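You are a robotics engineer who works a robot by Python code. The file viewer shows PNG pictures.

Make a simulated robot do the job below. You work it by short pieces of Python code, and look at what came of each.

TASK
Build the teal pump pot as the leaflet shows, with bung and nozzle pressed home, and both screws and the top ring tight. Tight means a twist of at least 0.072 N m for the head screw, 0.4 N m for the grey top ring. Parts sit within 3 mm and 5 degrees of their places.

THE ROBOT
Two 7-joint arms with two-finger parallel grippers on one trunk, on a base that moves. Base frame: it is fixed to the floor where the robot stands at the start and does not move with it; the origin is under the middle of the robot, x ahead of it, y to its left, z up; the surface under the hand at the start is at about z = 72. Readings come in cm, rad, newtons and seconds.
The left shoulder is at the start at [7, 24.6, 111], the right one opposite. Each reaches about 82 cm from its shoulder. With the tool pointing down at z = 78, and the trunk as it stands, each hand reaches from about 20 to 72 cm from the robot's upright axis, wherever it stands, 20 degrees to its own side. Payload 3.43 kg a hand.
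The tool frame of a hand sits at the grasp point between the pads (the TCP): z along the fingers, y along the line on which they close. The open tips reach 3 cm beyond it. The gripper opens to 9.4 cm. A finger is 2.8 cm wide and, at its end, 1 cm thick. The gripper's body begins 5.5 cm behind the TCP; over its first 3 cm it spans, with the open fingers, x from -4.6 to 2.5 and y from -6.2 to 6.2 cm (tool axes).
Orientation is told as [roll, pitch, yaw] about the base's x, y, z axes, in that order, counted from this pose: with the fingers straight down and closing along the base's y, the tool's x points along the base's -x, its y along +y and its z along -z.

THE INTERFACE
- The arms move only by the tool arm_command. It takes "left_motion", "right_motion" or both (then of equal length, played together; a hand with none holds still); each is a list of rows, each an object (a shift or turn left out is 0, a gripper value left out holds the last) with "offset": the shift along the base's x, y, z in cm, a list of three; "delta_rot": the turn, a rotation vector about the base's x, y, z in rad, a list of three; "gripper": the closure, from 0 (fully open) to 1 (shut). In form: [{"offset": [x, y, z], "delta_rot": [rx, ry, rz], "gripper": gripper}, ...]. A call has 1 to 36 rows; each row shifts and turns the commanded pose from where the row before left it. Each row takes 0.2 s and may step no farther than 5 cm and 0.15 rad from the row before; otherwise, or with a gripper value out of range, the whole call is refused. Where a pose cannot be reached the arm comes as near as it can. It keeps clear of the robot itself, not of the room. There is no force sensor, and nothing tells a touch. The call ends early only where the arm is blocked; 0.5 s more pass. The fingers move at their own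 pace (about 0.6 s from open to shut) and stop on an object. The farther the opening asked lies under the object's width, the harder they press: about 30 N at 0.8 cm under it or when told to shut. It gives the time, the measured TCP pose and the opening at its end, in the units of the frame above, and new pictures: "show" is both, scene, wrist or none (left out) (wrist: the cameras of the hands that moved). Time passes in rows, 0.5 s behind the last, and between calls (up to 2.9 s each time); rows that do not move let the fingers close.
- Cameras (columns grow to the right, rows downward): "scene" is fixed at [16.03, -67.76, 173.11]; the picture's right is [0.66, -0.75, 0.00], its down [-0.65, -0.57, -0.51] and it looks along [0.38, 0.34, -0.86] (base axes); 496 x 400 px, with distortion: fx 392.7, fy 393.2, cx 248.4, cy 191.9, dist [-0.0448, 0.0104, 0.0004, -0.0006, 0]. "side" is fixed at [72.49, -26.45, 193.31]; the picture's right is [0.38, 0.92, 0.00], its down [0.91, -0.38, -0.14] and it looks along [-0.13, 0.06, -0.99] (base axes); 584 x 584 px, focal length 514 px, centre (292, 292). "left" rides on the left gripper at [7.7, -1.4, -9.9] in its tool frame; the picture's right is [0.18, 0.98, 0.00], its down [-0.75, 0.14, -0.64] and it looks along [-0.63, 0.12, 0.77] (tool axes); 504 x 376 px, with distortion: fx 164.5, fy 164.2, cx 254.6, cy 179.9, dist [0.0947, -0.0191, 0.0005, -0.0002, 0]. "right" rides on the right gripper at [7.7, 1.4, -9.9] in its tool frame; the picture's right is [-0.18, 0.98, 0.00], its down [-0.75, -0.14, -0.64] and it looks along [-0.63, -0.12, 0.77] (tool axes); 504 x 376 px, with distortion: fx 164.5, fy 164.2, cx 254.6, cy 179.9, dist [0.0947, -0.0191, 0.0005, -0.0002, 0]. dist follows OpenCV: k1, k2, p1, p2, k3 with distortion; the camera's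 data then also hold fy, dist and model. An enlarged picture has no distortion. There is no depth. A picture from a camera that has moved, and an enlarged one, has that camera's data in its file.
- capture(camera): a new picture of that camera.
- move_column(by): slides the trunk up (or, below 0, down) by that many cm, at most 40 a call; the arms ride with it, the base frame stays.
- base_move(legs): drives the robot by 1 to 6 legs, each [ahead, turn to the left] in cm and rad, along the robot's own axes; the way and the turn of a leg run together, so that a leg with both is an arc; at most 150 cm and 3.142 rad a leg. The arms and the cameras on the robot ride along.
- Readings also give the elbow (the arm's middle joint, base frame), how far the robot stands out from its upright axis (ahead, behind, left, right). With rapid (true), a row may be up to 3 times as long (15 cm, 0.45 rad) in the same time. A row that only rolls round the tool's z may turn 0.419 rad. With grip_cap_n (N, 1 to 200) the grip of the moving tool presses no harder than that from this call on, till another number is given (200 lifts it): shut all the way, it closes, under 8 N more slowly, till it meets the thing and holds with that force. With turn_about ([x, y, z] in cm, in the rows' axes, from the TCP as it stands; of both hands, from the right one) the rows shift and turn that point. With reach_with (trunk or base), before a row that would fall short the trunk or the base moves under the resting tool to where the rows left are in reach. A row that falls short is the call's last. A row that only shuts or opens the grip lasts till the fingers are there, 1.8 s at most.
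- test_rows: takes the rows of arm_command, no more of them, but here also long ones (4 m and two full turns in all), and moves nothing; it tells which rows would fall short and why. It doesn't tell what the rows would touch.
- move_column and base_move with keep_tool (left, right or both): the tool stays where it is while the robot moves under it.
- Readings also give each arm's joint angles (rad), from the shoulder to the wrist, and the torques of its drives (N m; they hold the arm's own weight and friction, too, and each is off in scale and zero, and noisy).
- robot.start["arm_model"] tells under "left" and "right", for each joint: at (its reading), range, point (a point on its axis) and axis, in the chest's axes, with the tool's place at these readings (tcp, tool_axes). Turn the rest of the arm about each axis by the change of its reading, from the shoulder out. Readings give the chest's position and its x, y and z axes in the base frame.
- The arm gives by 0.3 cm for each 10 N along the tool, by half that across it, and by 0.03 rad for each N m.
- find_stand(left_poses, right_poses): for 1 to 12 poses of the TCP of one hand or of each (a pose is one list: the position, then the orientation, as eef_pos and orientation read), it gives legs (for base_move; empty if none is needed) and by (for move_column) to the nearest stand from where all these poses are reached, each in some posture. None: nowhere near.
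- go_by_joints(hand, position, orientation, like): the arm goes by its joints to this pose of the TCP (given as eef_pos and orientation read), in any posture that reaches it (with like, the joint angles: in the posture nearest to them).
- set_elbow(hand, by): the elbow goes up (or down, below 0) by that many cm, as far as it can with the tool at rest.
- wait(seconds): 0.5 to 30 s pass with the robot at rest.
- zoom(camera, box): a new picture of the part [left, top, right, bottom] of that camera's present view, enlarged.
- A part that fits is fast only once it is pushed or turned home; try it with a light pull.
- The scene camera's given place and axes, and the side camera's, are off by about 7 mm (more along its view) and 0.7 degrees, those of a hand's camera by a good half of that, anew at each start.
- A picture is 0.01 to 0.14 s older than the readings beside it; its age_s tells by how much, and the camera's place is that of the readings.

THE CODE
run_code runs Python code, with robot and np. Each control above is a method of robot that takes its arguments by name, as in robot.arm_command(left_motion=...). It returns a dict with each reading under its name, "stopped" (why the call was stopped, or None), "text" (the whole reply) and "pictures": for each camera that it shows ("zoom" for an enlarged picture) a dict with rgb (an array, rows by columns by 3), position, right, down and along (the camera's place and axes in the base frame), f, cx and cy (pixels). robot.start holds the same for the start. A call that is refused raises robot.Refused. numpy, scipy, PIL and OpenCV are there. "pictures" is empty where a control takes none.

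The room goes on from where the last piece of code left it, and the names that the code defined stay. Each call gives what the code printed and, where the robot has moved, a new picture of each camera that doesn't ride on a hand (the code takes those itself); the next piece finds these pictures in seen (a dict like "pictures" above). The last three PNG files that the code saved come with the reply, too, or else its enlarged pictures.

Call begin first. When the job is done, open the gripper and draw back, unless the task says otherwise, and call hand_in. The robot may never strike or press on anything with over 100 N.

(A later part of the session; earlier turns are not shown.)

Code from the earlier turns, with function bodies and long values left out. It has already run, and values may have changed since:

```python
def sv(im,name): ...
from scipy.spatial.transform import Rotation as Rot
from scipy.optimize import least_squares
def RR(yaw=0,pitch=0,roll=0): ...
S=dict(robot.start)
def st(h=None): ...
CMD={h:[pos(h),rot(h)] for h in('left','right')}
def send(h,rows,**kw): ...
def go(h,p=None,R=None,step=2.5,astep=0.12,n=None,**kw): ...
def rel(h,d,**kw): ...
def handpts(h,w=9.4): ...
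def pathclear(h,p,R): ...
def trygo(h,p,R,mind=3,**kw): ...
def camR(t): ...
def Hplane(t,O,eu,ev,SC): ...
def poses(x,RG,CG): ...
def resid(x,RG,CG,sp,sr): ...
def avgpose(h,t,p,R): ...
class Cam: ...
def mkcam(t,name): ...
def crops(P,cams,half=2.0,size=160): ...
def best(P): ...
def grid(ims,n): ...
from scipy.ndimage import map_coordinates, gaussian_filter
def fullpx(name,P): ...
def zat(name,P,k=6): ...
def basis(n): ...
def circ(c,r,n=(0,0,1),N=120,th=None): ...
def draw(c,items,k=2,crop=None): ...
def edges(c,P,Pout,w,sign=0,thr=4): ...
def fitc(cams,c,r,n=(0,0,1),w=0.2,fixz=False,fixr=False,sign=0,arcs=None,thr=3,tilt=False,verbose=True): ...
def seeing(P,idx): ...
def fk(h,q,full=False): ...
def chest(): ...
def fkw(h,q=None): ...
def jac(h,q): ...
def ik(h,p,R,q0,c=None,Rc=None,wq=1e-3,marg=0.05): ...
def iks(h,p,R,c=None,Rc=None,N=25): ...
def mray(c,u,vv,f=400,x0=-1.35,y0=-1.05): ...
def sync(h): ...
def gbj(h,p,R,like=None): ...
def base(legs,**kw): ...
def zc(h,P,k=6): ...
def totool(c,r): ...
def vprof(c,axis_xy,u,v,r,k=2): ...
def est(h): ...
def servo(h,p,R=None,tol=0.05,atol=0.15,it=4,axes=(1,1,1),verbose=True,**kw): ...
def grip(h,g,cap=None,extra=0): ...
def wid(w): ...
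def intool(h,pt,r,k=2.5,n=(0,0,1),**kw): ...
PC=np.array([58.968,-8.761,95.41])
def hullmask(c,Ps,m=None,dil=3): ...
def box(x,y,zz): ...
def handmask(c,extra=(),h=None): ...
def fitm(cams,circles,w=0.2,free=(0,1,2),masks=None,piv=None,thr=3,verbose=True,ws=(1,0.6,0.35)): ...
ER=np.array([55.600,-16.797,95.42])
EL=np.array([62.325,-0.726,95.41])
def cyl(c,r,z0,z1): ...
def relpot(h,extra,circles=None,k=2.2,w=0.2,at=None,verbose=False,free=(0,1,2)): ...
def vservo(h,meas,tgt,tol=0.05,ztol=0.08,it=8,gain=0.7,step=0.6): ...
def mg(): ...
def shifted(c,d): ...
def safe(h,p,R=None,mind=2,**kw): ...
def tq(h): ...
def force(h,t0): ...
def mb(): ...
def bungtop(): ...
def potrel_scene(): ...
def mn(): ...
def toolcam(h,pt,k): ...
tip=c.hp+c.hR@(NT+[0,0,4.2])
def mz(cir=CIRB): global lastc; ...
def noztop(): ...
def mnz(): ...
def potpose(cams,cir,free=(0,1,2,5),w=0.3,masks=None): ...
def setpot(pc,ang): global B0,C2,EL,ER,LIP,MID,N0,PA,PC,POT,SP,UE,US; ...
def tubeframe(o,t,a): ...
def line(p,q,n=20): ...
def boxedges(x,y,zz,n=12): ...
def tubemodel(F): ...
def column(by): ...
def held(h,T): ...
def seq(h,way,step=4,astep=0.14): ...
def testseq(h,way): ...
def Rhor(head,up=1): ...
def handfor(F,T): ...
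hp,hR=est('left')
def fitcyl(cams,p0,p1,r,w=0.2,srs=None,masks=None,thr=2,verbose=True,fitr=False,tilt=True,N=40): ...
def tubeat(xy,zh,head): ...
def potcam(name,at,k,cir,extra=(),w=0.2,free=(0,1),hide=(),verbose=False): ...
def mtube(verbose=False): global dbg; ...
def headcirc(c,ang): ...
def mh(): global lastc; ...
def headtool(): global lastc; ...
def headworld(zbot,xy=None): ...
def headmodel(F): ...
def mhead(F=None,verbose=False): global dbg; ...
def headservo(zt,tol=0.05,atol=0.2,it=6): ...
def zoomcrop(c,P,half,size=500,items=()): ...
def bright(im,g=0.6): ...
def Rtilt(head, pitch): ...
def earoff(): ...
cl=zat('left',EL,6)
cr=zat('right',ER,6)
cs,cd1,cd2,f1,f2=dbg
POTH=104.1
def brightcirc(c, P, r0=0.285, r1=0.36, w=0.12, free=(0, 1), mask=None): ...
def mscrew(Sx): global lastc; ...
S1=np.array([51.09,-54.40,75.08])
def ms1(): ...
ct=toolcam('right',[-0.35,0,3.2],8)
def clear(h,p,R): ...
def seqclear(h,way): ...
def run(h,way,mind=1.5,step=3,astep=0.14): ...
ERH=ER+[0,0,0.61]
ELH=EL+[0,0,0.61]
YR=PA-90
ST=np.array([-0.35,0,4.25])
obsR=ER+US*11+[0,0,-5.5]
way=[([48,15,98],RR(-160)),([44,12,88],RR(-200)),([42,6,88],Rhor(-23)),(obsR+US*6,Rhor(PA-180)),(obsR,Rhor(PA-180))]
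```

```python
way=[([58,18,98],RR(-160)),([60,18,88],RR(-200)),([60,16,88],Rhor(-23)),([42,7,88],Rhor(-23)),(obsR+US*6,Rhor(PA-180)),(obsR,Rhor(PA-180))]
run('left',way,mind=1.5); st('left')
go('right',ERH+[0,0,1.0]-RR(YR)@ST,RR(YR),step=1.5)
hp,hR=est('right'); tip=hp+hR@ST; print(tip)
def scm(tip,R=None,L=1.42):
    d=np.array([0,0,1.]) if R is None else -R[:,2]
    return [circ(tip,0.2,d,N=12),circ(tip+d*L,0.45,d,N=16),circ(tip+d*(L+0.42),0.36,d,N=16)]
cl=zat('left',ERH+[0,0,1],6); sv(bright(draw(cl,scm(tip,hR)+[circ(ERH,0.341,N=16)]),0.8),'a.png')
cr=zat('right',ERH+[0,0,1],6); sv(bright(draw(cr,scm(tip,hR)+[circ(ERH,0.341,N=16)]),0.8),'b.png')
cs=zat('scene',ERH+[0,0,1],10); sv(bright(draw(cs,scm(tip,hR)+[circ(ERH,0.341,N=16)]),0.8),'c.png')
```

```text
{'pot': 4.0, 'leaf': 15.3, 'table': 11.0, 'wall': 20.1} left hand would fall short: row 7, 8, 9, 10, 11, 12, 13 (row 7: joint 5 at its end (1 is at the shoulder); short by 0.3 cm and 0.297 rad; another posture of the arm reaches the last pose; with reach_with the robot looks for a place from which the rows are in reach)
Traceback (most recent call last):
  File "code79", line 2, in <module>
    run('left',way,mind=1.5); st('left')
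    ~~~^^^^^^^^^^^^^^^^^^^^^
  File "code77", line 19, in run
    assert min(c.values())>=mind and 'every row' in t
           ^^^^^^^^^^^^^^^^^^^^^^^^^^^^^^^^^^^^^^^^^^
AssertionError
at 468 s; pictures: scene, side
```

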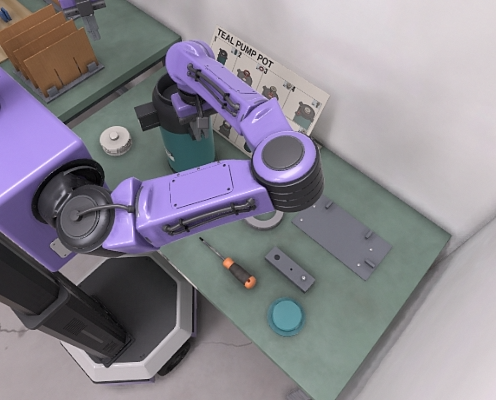

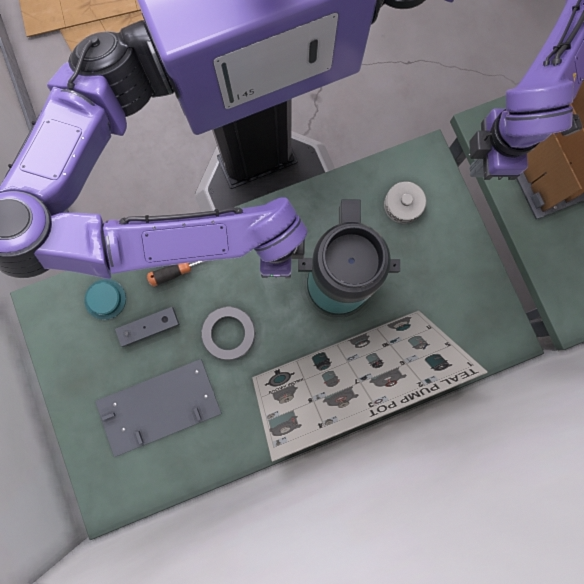

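```python
def jpath(h,q0,q1,N=30):
    c,Rc=chest(); o={}; zmin=999; ymax=-999; P=[]
    for s in np.linspace(0,1,N):
        q=np.array(q0)+(np.array(q1)-np.array(q0))*s; p,R,J,_=fk(h,q,True); p=c+Rc@p; R=Rc@R; P.append(p)
        cl_=clear(h,p,R)
        for k in cl_:o[k]=round(float(min(o.get(k,99),cl_[k])),1)
        el=c+Rc@J[3]; o['elbz']=round(float(min(o.get('elbz',999),el[2])),1); o['elby']=round(float(max(o.get('elby',0),abs(el[1]))),1); o['elbx']=round(float(max(o.get('elbx',0),el[0])),1)
    P=np.array(P); o['box']=(P.min(0).round(0).tolist(),P.max(0).round(0).tolist()); return o
pA=np.array([56,18,96.]); 
for Rs,ps_ in[(RR(-160),[58,18,98]),(RR(-113),[58,18,100])]:
    q0,e=ik('left',ps_,Rs,np.array(S['left_joint angles'])); print('start',q0)
    for m,q,e in iks('left',[54,14,92],Rhor(-23),N=30):
        if m>0.2: print(round(m,2),q,e,round(np.abs(q-q0).max(),2),jpath('left',q0,q))
    break
```

```text
start [ 1.159  1.225  1.923  2.09  -1.066 -1.962 -1.313]
0.27 [ 2.355  2.048 -0.17   2.245 -2.02   0.641  2.353] [ 13.974  40.084 108.468] 3.67 {'pot': 11.9, 'leaf': 21.0, 'table': 11.7, 'wall': 23.0, 'elbz': 108.5, 'elby': 43.6, 'elbx': 33.4, 'box': ([54.0, 14.0, 88.0], [58.0, 21.0, 98.0])}
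0.27 [ 1.746  1.119  0.187  2.245 -1.783  1.586  2.035] [ 35.096  40.402 119.659] 3.55 {'pot': 0.0, 'leaf': 18.8, 'table': 12.3, 'wall': 23.0, 'elbz': 116.2, 'elby': 40.9, 'elbx': 35.2, 'box': ([54.0, 1.0, 90.0], [58.0, 18.0, 98.0])}
0.27 [ 1.775  1.031  0.131  2.245 -1.778  1.685  2.016] [ 37.128  39.243 120.448] 3.65 {'pot': 0.0, 'leaf': 19.0, 'table': 12.2, 'wall': 23.0, 'elbz': 116.2, 'elby': 40.9, 'elbx': 37.1, 'box': ([54.0, -1.0, 90.0], [58.0, 18.0, 98.0])}
0.27 [ 1.619  1.282  0.362  2.245 -1.798  1.4    2.072] [ 31.034  42.049 117.92 ] 3.39 {'pot': 2.1, 'leaf': 18.4, 'table': 12.4, 'wall': 23.0, 'elbz': 116.2, 'elby': 42.0, 'elbx': 33.4, 'box': ([54.0, 3.0, 90.0], [58.0, 18.0, 98.0])}
0.27 [ 1.382  1.385  0.633  2.245 -1.814  1.273  2.101] [ 28.141  42.729 116.562] 3.41 {'pot': 3.6, 'leaf': 18.0, 'table': 12.4, 'wall': 23.0, 'elbz': 116.2, 'elby': 42.7, 'elbx': 33.4, 'box': ([54.0, 5.0, 90.0], [58.0, 18.0, 98.0])}
0.27 [-0.116  1.433  2.192  2.245 -1.858  1.033  2.166] [ 22.626  42.943 113.711] 3.48 {'pot': 4.9, 'leaf': 17.7, 'table': 12.3, 'wall': 23.0, 'elbz': 112.6, 'elby': 42.9, 'elbx': 33.4, 'box': ([54.0, 6.0, 90.0], [58.0, 18.0, 98.0])}
0.27 [ 1.763  1.075  0.157  2.245  2.341 -1.635 -0.137] [ 36.119  39.849 120.067] 3.41 {'pot': 3.9, 'leaf': 22.3, 'table': 14.8, 'wall': 23.0, 'elbz': 116.2, 'elby': 40.9, 'elbx': 36.1, 'box': ([37.0, 2.0, 92.0], [58.0, 18.0, 110.0])}
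0.27 [ 1.602  1.294  0.383  2.245  2.129 -1.385 -0.28 ] [ 30.699  42.148 117.771] 3.19 {'pot': 6.1, 'leaf': 22.3, 'table': 15.0, 'wall': 23.0, 'elbz': 116.2, 'elby': 42.1, 'elbx': 33.4, 'box': ([39.0, 3.0, 92.0], [58.0, 18.0, 109.0])}
0.27 [ 2.347  2.069 -0.156  2.245  1.423 -0.619 -0.455] [ 13.527  39.803 108.167] 2.49 {'pot': 9.8, 'leaf': 22.3, 'table': 15.0, 'wall': 23.0, 'elbz': 108.2, 'elby': 43.6, 'elbx': 33.4, 'box': ([45.0, 10.0, 92.0], [58.0, 18.0, 104.0])}
0.27 [ 2.411  1.94  -0.258  2.245  1.578 -0.752 -0.47 ] [ 16.327  41.318 110.007] 2.64 {'pot': 9.2, 'leaf': 22.3, 'table': 15.0, 'wall': 23.0, 'elbz': 110.0, 'elby': 43.6, 'elbx': 33.4, 'box': ([44.0, 9.0, 92.0], [58.0, 18.0, 105.0])}
0.27 [ 1.421  1.375  0.59   2.245  2.048 -1.286 -0.327] [ 28.457  42.674 116.719] 3.11 {'pot': 7.0, 'leaf': 22.3, 'table': 15.0, 'wall': 23.0, 'elbz': 116.2, 'elby': 42.7, 'elbx': 33.4, 'box': ([39.0, 3.0, 92.0], [58.0, 18.0, 109.0])}
0.27 [ 1.382  1.385  0.633  2.245  2.036 -1.272 -0.333] [ 28.136  42.73  116.563] 3.1 {'pot': 7.1, 'leaf': 22.3, 'table': 15.0, 'wall': 23.0, 'elbz': 116.2, 'elby': 42.7, 'elbx': 33.4, 'box': ([39.0, 3.0, 92.0], [58.0, 18.0, 109.0])}
0.27 [ 2.63   1.787 -0.524  2.245  1.743 -0.924 -0.45 ] [ 20.133  42.559 112.311] 2.81 {'pot': 9.4, 'leaf': 22.3, 'table': 15.0, 'wall': 23.0, 'elbz': 112.3, 'elby': 43.6, 'elbx': 33.4, 'box': ([43.0, 8.0, 92.0], [58.0, 18.0, 106.0])}
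0.27 [ 0.662  1.456  1.387  2.245  1.926 -1.138 -0.388] [ 25.039  43.025 115.004] 2.99 {'pot': 7.5, 'leaf': 22.3, 'table': 15.0, 'wall': 23.0, 'elbz': 114.5, 'elby': 43.0, 'elbx': 33.4, 'box': ([41.0, 3.0, 92.0], [58.0, 18.0, 108.0])}
0.26 [ 2.307  2.303 -0.043  2.245 -2.317  0.402  2.65 ] [  9.214  36.038 104.984] 3.96 {'pot': 12.4, 'leaf': 21.9, 'table': 11.0, 'wall': 23.0, 'elbz': 105.0, 'elby': 43.7, 'elbx': 33.4, 'box': ([54.0, 14.0, 87.0], [58.0, 28.0, 98.0])}
at 468 s; pictures: none, as the robot has not moved
```

```python
run('left',[([58,18,98],RR(-160))]); st('left')
q1,e=ik('left',[54,14,92],Rhor(-23),np.array([0.662,1.456,1.387,2.245,1.926,-1.138,-0.388])); print(q1,e,jpath('left',S['left_joint angles'],q1))
gbj('left',[54,14,92],Rhor(-23),q1); st('left')
way=[([44,9,88],Rhor(-23)),([40,0,88],Rhor(-23)),(obsR+US*6,Rhor(PA-180)),(obsR,Rhor(PA-180))]
run('left',way,mind=1.5); st('left')
go('right',ERH+[0,0,1.0]-RR(YR)@ST,RR(YR),step=1.5)
hp,hR=est('right'); tip=hp+hR@ST; print(tip)
def scm(tip,R=None,L=1.42):
    d=np.array([0,0,1.]) if R is None else -R[:,2]
    return [circ(tip,0.2,d,N=12),circ(tip+d*L,0.45,d,N=16),circ(tip+d*(L+0.42),0.36,d,N=16)]
cl=zat('left',ERH+[0,0,1],6); sv(bright(draw(cl,scm(tip,hR)+[circ(ERH,0.341,N=16)]),0.8),'a.png')
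cr=zat('right',ERH+[0,0,1],6); sv(bright(draw(cr,scm(tip,hR)+[circ(ERH,0.341,N=16)]),0.8),'b.png')
cs=zat('scene',ERH+[0,0,1],10); sv(bright(draw(cs,scm(tip,hR)+[circ(ERH,0.341,N=16)]),0.8),'c.png')
```

```text
{'pot': 12.3, 'leaf': 23.7, 'table': 23.0, 'wall': 23.0} every row is in reach
left [58.17 18.13 98.56] [  -0.23   -0.29 -159.86] w 0.02 q [ 1.285  1.232  1.82   2.08  -1.019 -1.958 -1.316] tq [ 9.11  1.09  8.41  0.29 -0.19  0.26 -0.01] elb [33.76, 40.92, 116.95]
[ 0.668  1.469  1.392  2.26   1.929 -1.128 -0.394] 2.2605270160635838e-09 {'pot': 7.8, 'leaf': 22.3, 'table': 15.0, 'wall': 22.8, 'elbz': 114.4, 'elby': 43.1, 'elbx': 33.6, 'box': ([41.0, 3.0, 92.0], [58.0, 18.0, 109.0])}
code81:3: UserWarning: Gimbal lock detected. Setting third angle to zero since it is not possible to uniquely determine all angles.
  gbj('left',[54,14,92],Rhor(-23),q1); st('left')
left [53.95 14.17 92.01] [146.1   89.9  -57.18] w 0.02 q [ 0.864  1.468  1.189  2.258  1.936 -1.148 -0.374] tq [ 3.65  4.33  3.94  3.94 -0.57 -0.53 -0.03] elb [25.2, 42.89, 115.2]
{'pot': 4.0, 'leaf': 22.3, 'table': 11.0, 'wall': 33.8} every row is in reach
left [ 45.28 -12.67  90.15] [-165.41   89.78   -8.54] w 0.02 q [ 0.508  0.555  1.299  2.108  2.391 -1.641 -0.963] tq [ 4.63 -2.95  3.29  6.61 -1.03 -0.2  -0.01] elb [33.64, 27.39, 96.48]
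[ 55.681 -16.615  96.972]
at 479 s; pictures: scene, side, a.png, b.png, c.png
```

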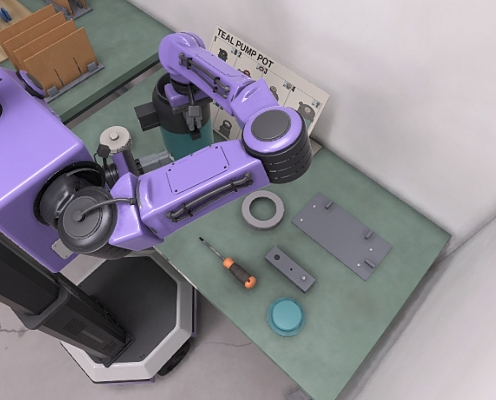

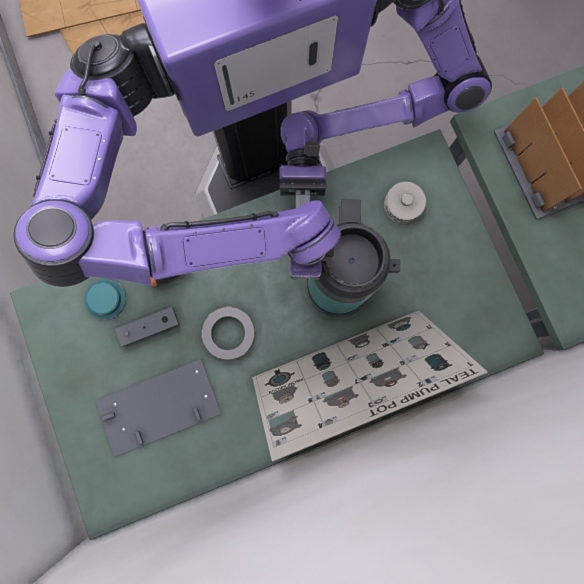

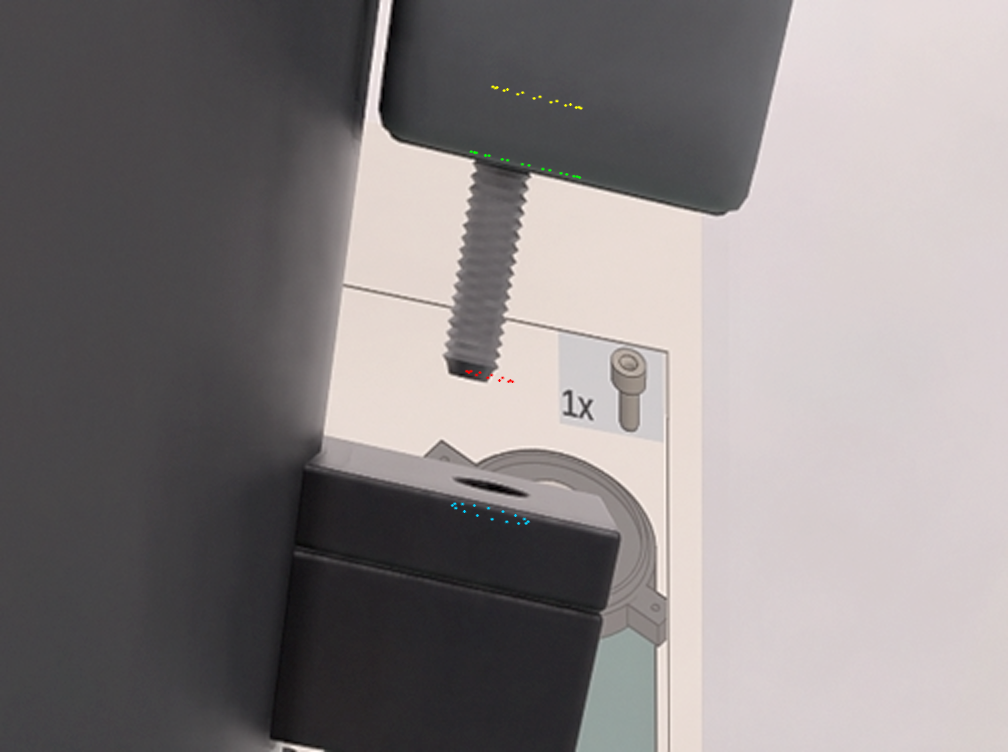

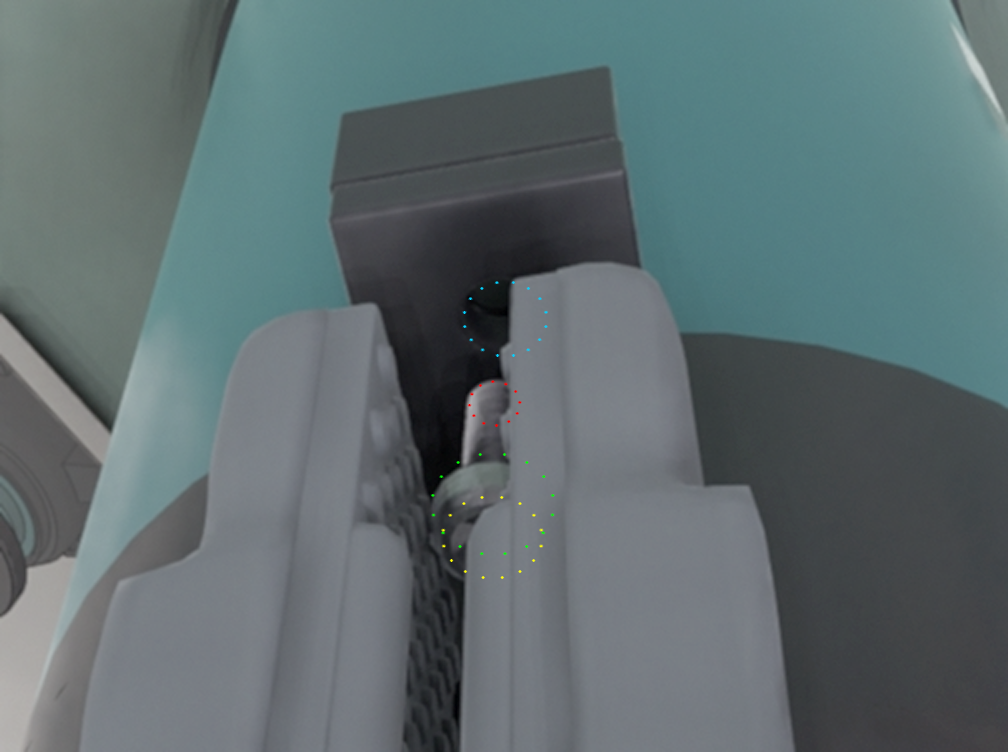

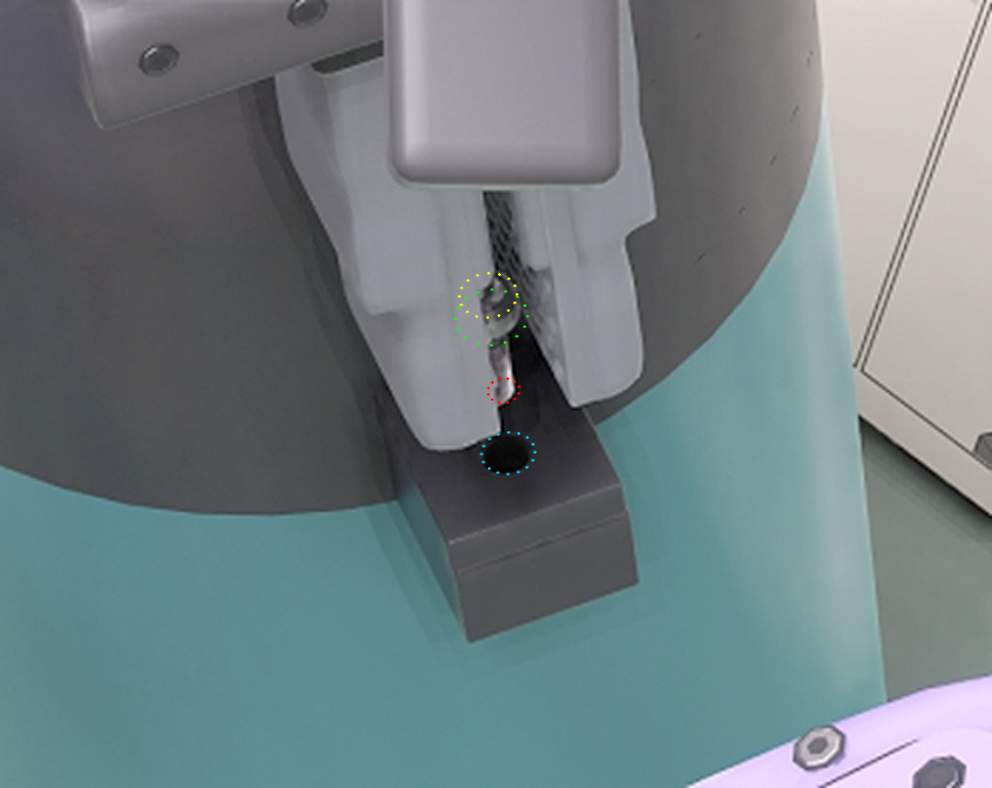

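```python
def fitg(cams,shapes,w=0.2,free=(0,1,2),masks=None,piv=None,thr=2,verbose=True,ws=(1,0.6,0.35)):
    # shapes: list of (P,Pout)
    piv=shapes[0][0].mean(0) if piv is None else np.array(piv,float); x=np.zeros(6); free=list(free)
    def T(P,x): return (P-piv)@Rot.from_rotvec(x[3:]).as_matrix().T+piv+x[:3]
    for k in ws:
        E=[]
        for i,cm in enumerate(cams):
            for P,Q in shapes:
                P1=T(P,x)
                if cm.depth(P1).min()<1: continue
                U,Nn,ok=edges(cm,P1,T(Q,x),max(1.5,w*k*cm.f/cm.depth(P1.mean(0))),0,thr); ok[0]=ok[-1]=False
                if masks is not None and masks[i] is not None:
                    H,W=masks[i].shape; ok&=masks[i][np.clip(U[:,1].round().astype(int),0,H-1),np.clip(U[:,0].round().astype(int),0,W-1)]==0
                E.append((cm,P[ok],U[ok],Nn[ok]))
        def f(y):
            xx=x.copy();xx[free]=y
            return np.concatenate([((cm.proj(T(P,xx))-U)*Nn).sum(1) for cm,P,U,Nn in E]+[y*0.5])
        s=least_squares(f,x[free],loss='cauchy',f_scale=0.7); x[free]=s.x
    if verbose: print('fitg d',x[:3],'deg',np.degrees(x[3:]),'n',[len(e[1]) for e in E],'med px %.2f'%np.median(abs(s.fun)))
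    return x,[T(P,x) for P,Q in shapes]
def seg(p,q,out,n=30):
    L=line(p,q,n); return L,L+0.05*np.array(out,float)
def cshape(c,r,N=40): return circ(c,r,N=N),circ(c,r+0.05,N=N)
cd=zat('side',ELH,10)
for uv in []: pass
HH={'R':np.r_[dbg[4][:2],96.02],'L':np.r_[dbg[3][:2],96.02]}; print(HH)
cs0,cd1,cd2,f1,f2=dbg
# ear outline from the overhead view
g=cd2.rgb.astype(float).mean(2)
for nm,dr,st_ in[('end',-UE,US*0.6),('side+',US,-UE*0.6),('side-',-US,-UE*0.6)]:
    s=np.arange(0.7,1.4,0.005); U=cd2.proj(HH['R']+st_+np.outer(s,dr)); vv=map_coordinates(gaussian_filter(g,0.7),[U[:,1],U[:,0]],order=1); print(nm,s[np.argmin(np.gradient(vv))])
# left camera corrected on the hole
def holepx(c,H,win=45):
    u=c.proj(H); g=c.rgb.astype(float).mean(2); return u
clc=shifted(cl,np.zeros(3)); o,d=cl.ray(491.5,487,2); Hn=o+d*((HH['R']-o)@US)/(d@US); DL=Hn-HH['R']; print('left cam offset',DL)
clc=shifted(cl,DL)
o,d=clc.ray(468,378,2); hp,hR=cr.hp,cr.hR; n=hR[:,1]; tipw=o+d*((hp-o)@n)/(d@n); print(tipw,hR.T@(tipw-hp))
o,d=clc.ray(501,172,2); w2=o+d*((hp-o)@n)/(d@n); print(w2,hR.T@(w2-hp))
```

```text
{'R': array([ 55.457, -16.745,  96.02 ]), 'L': array([62.39 , -0.779, 96.02 ])}
end 1.0400000000000003
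side+ 1.1500000000000004
side- 1.1400000000000003
left cam offset [0.013 0.029 0.193]
[ 55.738 -16.483  96.732] [-0.494 -0.     4.489]
[ 55.742 -16.475  98.115] [-0.501  0.     3.106]
at 479 s; pictures: 1293_zoom.png
```

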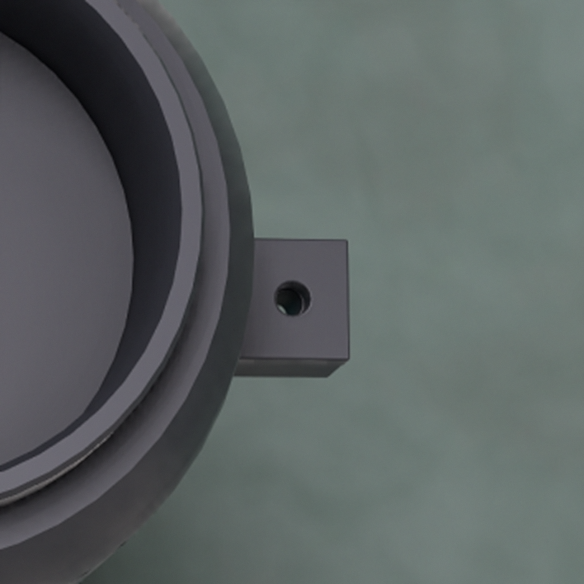

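```python
ST=np.array([-0.495,0,4.49])
def earshapes(side):
    H=HH[side]; o=-UE if side=='R' else UE
    return [seg(H+o*1.05-US*1.0,H+o*1.05+US*1.0,o),seg(H+US*1.15+o*0.9,H+US*1.15-o*0.6,US),seg(H-US*1.15+o*0.9,H-US*1.15-o*0.6,-US),cshape(H,0.341)]
def obscam(side,k=6,up_=1.0):
    return shifted(zat('left',HH[side]+[0,0,up_],k),DL)
def mtip(side,verbose=False):
    c=zat('right',HH[side],6); m=handmask(c,[cyl(ST,0.5,2.2,3),cyl(ST,0.3,3,4.6)])
    x,P=fitg([c],earshapes(side),w=0.15,free=(0,1),masks=[m],verbose=verbose)
    tip=c.hp+c.hR@ST-x[:3]
    cl=obscam(side); z0=max(tip[2]+0.25,96.45); z1=tip[2]+1.3
    tl=tip.copy()
    if z1-z0>0.15:
        q0,q1,r=fitcyl([cl],[tip[0],tip[1],z1],[tip[0],tip[1],z0],0.22,w=0.15,tilt=False,verbose=verbose,N=60); tl=tip+UE*((q1-tip)@UE)
    global lastc,lastl; lastc=(c,P); lastl=cl
    if verbose: print('right-cam tip',tip,'with left',tl)
    return tl
print(mtip('R',True))
tgt=np.r_[(ER[:2]*2+HH['R'][:2])/3,96.35]
okk=vservo('right',lambda:mtip('R'),tgt,tol=0.035,ztol=0.12,it=12,gain=0.6)
p=mtip('R',True); sv(bright(draw(*lastc),0.8),'a.png'); sv(bright(draw(lastl,scm(p)+[circ(HH['R'],0.341,N=16)]),0.8),'b.png')
```

```text
fitg d [ 0.012 -0.029  0.   ] deg [0. 0. 0.] n [26, 5, 0, 7] med px 0.17
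cyl [ 55.765 -16.489  98.032] [ 55.765 -16.489  96.982] r 0.220 n [58, 58] med 0.41
right-cam tip [ 55.726 -16.454  96.732] with left [ 55.719 -16.469  96.732]
[ 55.719 -16.469  96.732]
  vs 0 [ 55.723 -16.47   96.732] e [-0.243 -0.281 -0.382] cmd [ 55.353 -17.076 101.269]
  vs 1 [ 55.645 -16.697  96.47 ] e [-0.166 -0.054 -0.12 ] cmd [ 55.207 -17.245 101.04 ]
  vs 2 [ 55.546 -16.771  96.495] e [-0.067  0.019 -0.145] cmd [ 55.107 -17.277 100.968]
  vs 3 [ 55.543 -16.814  96.336] e [-0.063  0.063  0.014] cmd [ 55.067 -17.266 100.881]
  vs 4 [ 55.261 -16.78   96.341] e [0.219 0.029 0.009] cmd [ 55.03  -17.228 100.889]
  vs 5 [ 55.272 -16.748  96.415] e [ 0.207 -0.004 -0.065] cmd [ 55.161 -17.211 100.894]
  vs 6 [ 55.572 -16.906  96.364] e [-0.093  0.154 -0.014] cmd [ 55.285 -17.213 100.856]
  vs 7 [ 55.507 -16.744  96.253] e [-0.027 -0.008  0.097] cmd [ 55.23  -17.12  100.847]
fitg d [ 0.04 -0.01  0.  ] deg [0. 0. 0.] n [8, 0, 0, 2] med px 0.14
cyl [ 55.409 -16.701  97.553] [ 55.409 -16.701  96.503] r 0.220 n [58, 58] med 0.42
right-cam tip [ 55.52  -16.711  96.253] with left [ 55.506 -16.742  96.253]
at 483 s; pictures: scene, side, a.png, b.png
```

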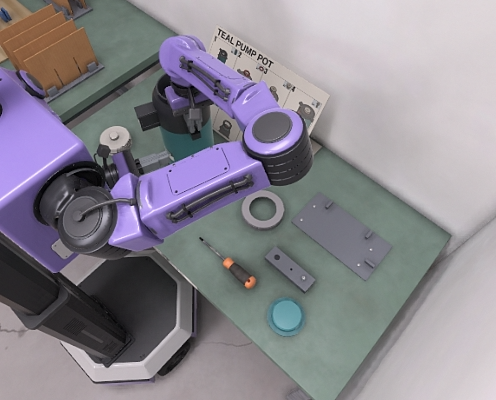

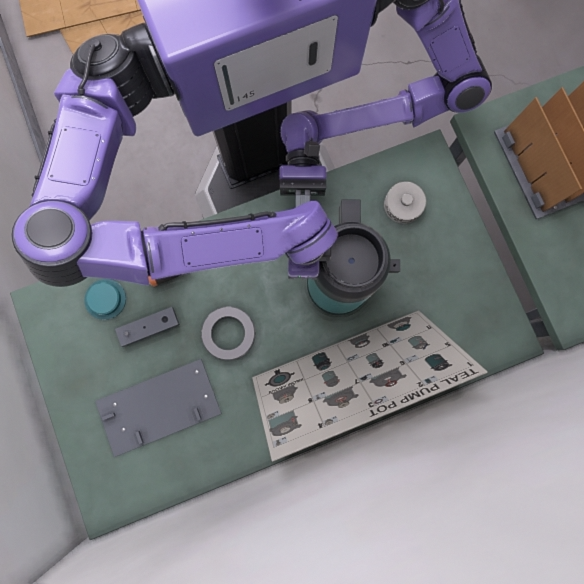

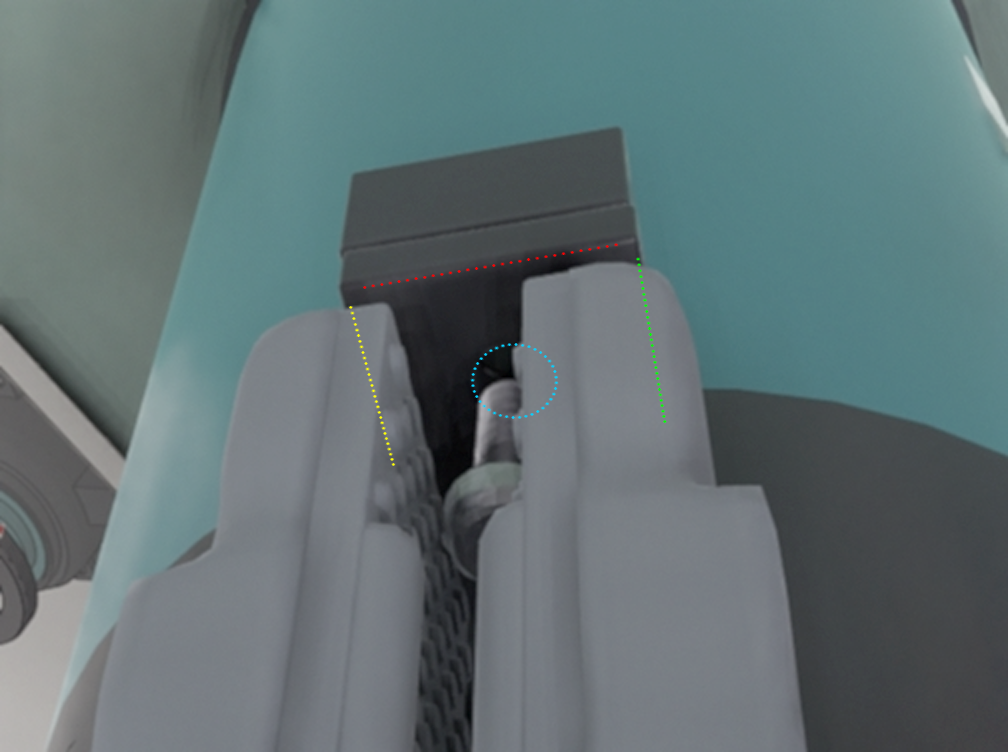

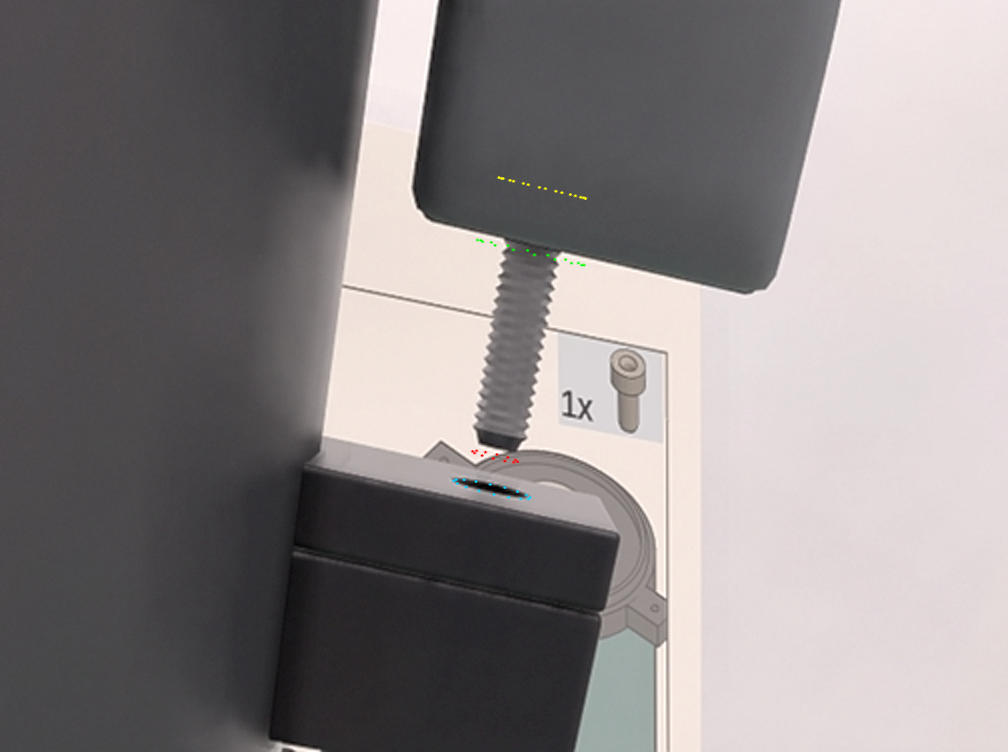

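```python
def earshapes(side):
    H=HH[side]; o=-UE if side=='R' else UE; E=(ER if side=='R' else EL); zz=np.array([0,0,1.])
    return [seg(E+o*1.05-US*1.0-zz*1.42,E+o*1.05+US*1.0-zz*1.42,o),seg(E+US*1.15+o*1.05-zz*0.1,E+US*1.15+o*1.05-zz*1.3,US),seg(E-US*1.15+o*1.05-zz*0.1,E-US*1.15+o*1.05-zz*1.3,-US)]
def mtip(side,verbose=False):
    c=zat('right',HH[side],6); m=handmask(c,[cyl(ST,0.5,2.2,3),cyl(ST,0.3,3,4.6)])
    x,P=fitg([c],earshapes(side),w=0.15,free=(0,1),masks=[m],verbose=verbose)
    tip=c.hp+c.hR@ST-x[:3]
    cl=obscam(side); z0=max(tip[2]+0.35,96.45); z1=tip[2]+1.35
    tl=tip.copy()
    if z1-z0>0.15:
        q0,q1,r=fitcyl([cl],[tip[0],tip[1],z1],[tip[0],tip[1],z0],0.22,w=0.15,tilt=False,verbose=verbose,N=60)
        o=cl.C; d=q1-o; q1=o+d*((tip-o)@US)/(d@US); tl=tip+UE*((q1-tip)@UE)
    global lastc,lastl; lastc=(c,P); lastl=cl
    if verbose: print('right-cam tip',tip,'with left',tl)
    return tl
print(mtip('R',True)); sv(bright(draw(*lastc),0.8),'a.png')
t0=tq('right'); g0=est('right')[0][2]-CMD['right'][0][2]
p=mtip('R')
for k in range(16):
    e=tgt[:2]-p[:2]; dz=-0.16 if (np.linalg.norm(e)<0.1 or p[2]<95.9) else 0
    rel('right',[0.5*e[0],0.5*e[1],dz]); p=mtip('R'); F_=force('right',t0); give=est('right')[0][2]-CMD['right'][0][2]-g0
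    print(p,'e US %.3f UE %.3f'%((p-ER)@US,(p-ER)@UE),'give %.2f'%give,F_)
    if give>0.2 or F_[2]>6 or p[2]<95.0: break
sv(bright(draw(lastl,[circ(HH['R'],0.341,N=16)]),0.8),'b.png')
```

```text
fitg d [ 0.011 -0.054  0.   ] deg [0. 0. 0.] n [28, 28, 27] med px 0.05
cyl [ 55.43  -16.711  97.603] [ 55.43  -16.711  96.603] r 0.220 n [58, 58] med 0.39
right-cam tip [ 55.548 -16.667  96.253] with left [ 55.512 -16.752  96.253]
[ 55.512 -16.752  96.253]
[ 55.47  -16.742  96.122] e US 0.024 UE 0.004 give 0.03 [-0.113  0.043  0.706]
[ 55.476 -16.746  96.032] e US 0.017 UE 0.002 give 0.10 [-0.186 -0.015  0.726]
[ 55.496 -16.742  95.721] e US 0.000 UE 0.014 give -0.05 [-0.277 -0.075  1.099]
[ 55.505 -16.727  95.596] e US -0.002 UE 0.031 give -0.02 [-0.196  0.006  1.392]
[ 55.447 -16.657  95.48 ] e US 0.079 UE 0.072 give 0.03 [ 0.599  0.906 -0.18 ]
[ 55.512 -16.782  95.36 ] e US -0.030 UE -0.017 give 0.07 [ 0.434  0.602 -0.227]
[ 55.602 -16.73   95.161] e US -0.093 UE 0.066 give 0.03 [-0.088 -0.028  0.795]
[ 55.489 -16.711  95.062] e US 0.019 UE 0.039 give 0.09 [-0.017  0.057  1.115]
[ 55.491 -16.666  94.762] e US 0.035 UE 0.082 give -0.05 [1.116 2.199 1.195]
at 489 s; pictures: scene, side, a.png, b.png
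```

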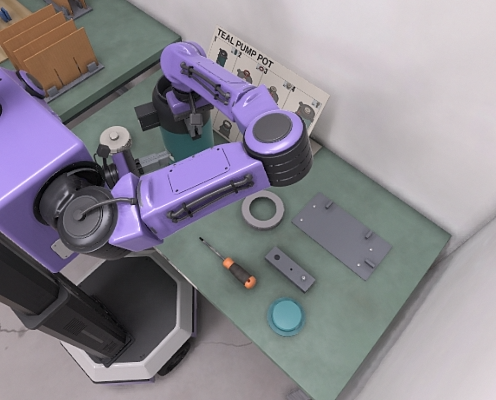

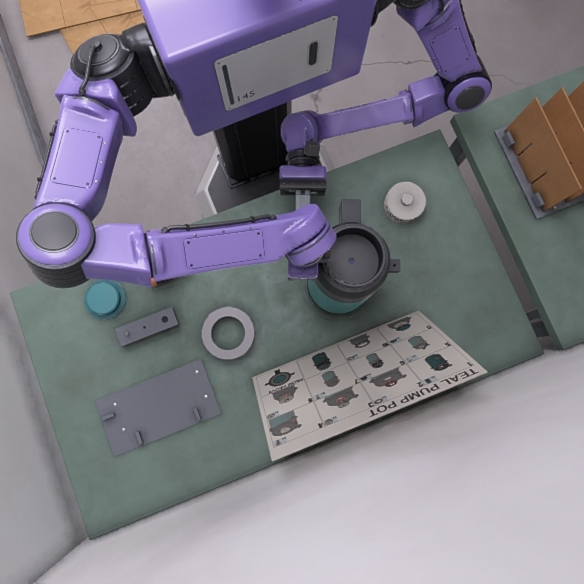

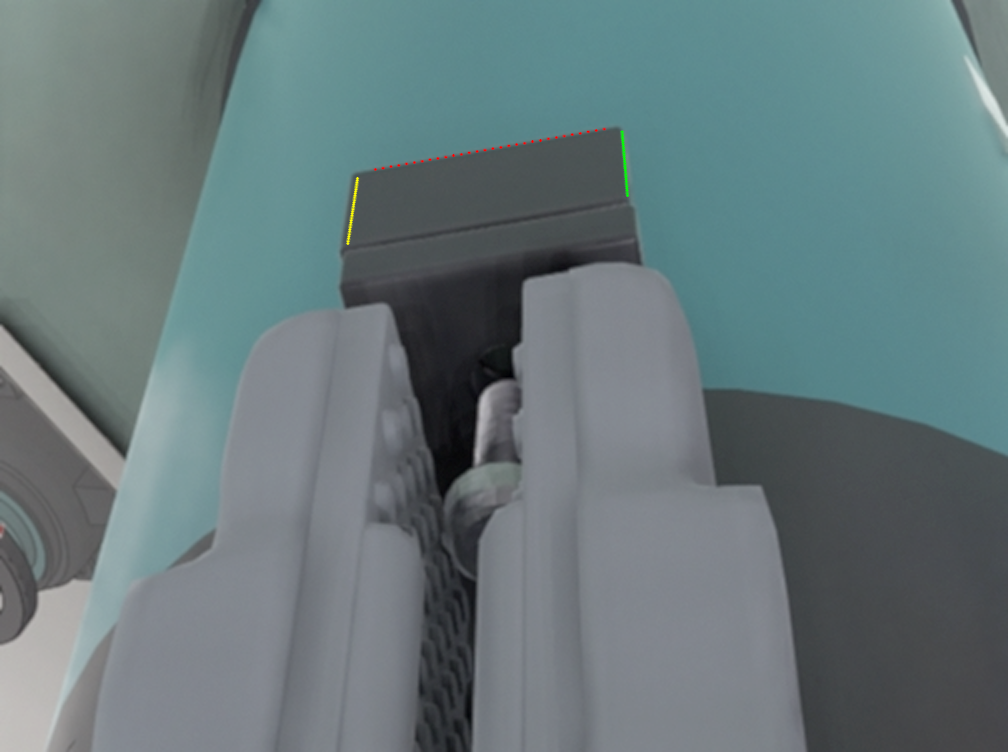

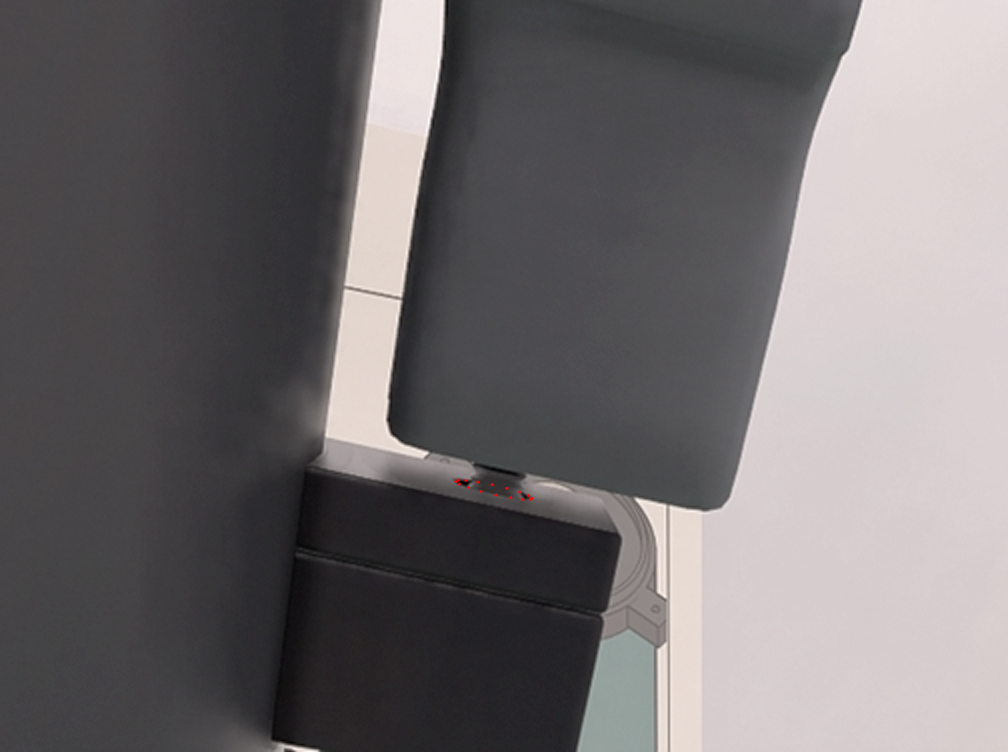

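```python
grip('right',wid(2.2)); rel('right',[0,0,3],step=0.6)
cl=obscam('R',6,0.5); sv(bright(draw(cl,[circ(HH['R'],0.341,N=16)]),0.8),'a.png')
c=zat('right',HH['R'],7); sv(bright(draw(c,[circ(HH['R'],0.341,N=16)]),0.8),'b.png')
```

```text
at 492 s; pictures: scene, side, a.png, b.png
```

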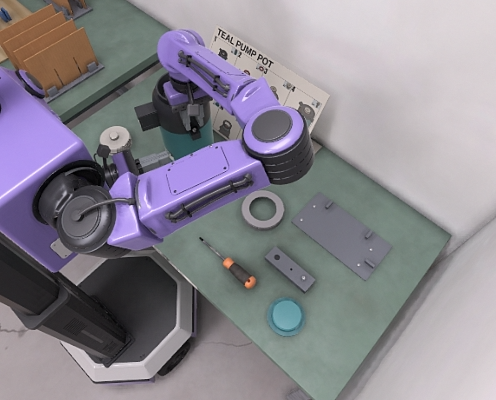

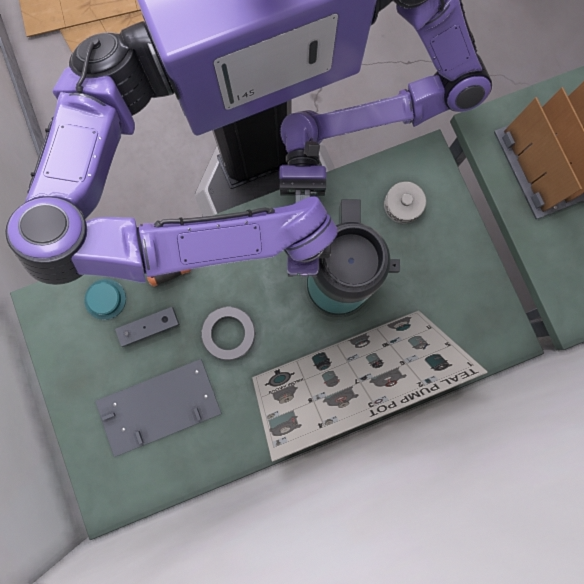

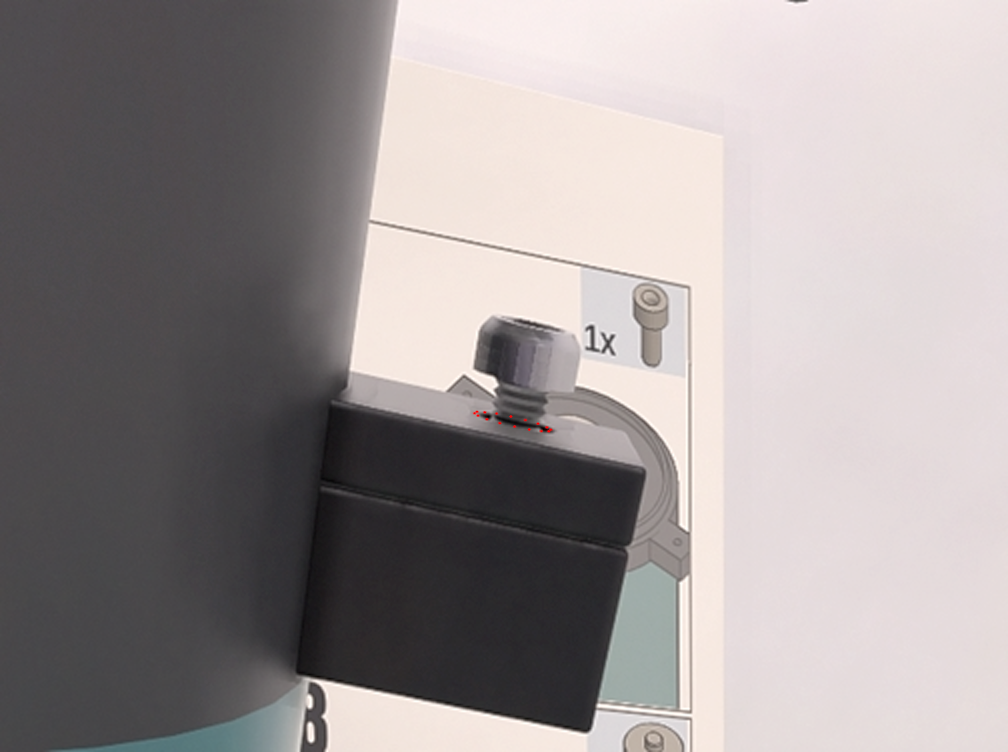

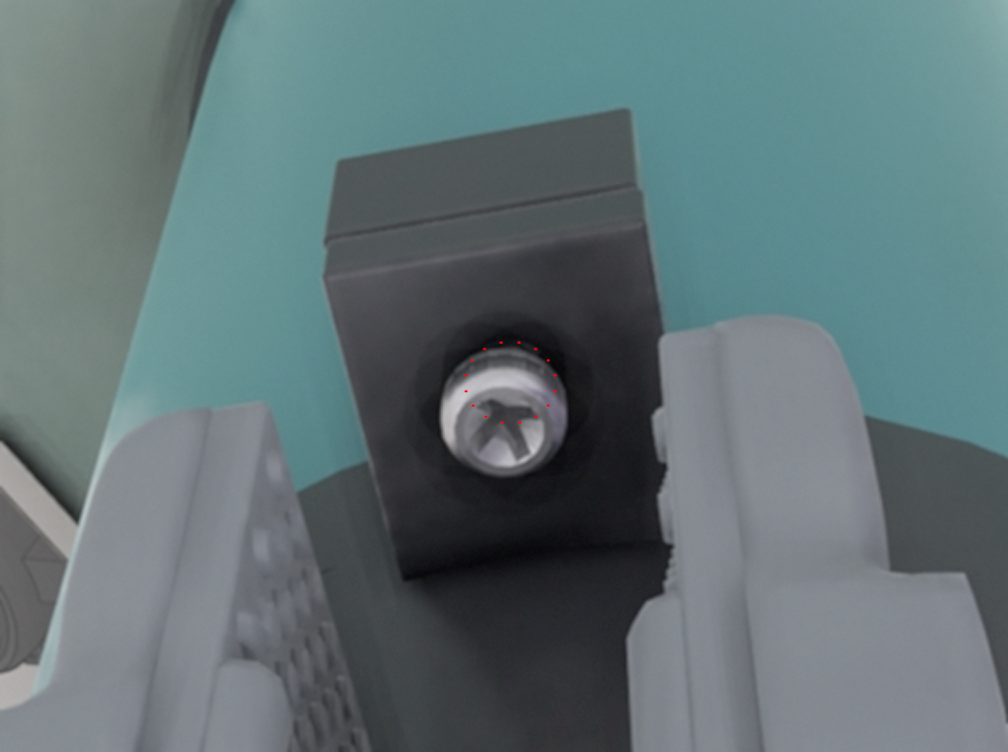

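```python
run('right',[(CMD['right'][0]-UE*5+[0,0,1],RR(YR)),([52,-42,98],RR(YR)),([51,-58.5,86],RR(YR))],mind=0.3)
obsL=EL+US*11+[0,0,-5.5]; RO=Rhor(PA-180)
run('left',[(obsR+US*5-[0,0,1.5],RO),(obsL+US*5-[0,0,1.5],RO),(obsL,RO)])
go('right',[50.8,-58.7,80.5],RR(YR),step=2)
S2=np.array([51.04,-58.40,75.08])
def ms2():
    q,c=mscrew(S2); return c.hp+c.hR@[-0.35,0,2.55]-q+S2
p=ms2(); print(p)
go('right',CMD['right'][0]+(S2+[0,0,0.3]-p),step=0.8)
vservo('right',ms2,S2-[0,0,0.15],tol=0.06,ztol=0.07,it=9)
sv(draw(*lastc),'b.png')
```

```text
{'pot': 0.8, 'leaf': 25.7, 'table': 11.0, 'wall': 28.4} every row is in reach
{'pot': 2.8, 'leaf': 21.9, 'table': 11.4, 'wall': 35.6} every row is in reach
[ 50.939 -58.356  78.011]
  vs 0 [ 51.165 -58.36   75.321] e [-0.125 -0.04  -0.391] cmd [ 50.901 -58.744  77.869]
  vs 1 [ 51.074 -58.355  75.078] e [-0.034 -0.045 -0.148] cmd [ 50.814 -58.772  77.595]
  vs 2 [ 51.057 -58.461  74.925] e [-0.017  0.061  0.005] cmd [ 50.79  -58.804  77.492]
  vs 3 [ 51.05  -58.474  74.925] e [-0.01   0.074  0.005] cmd [ 50.778 -58.761  77.495]
  vs 4 [ 51.047 -58.372  74.949] e [-0.007 -0.028 -0.019] cmd [ 50.771 -58.709  77.499]
at 503 s; pictures: scene, side, b.png
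```

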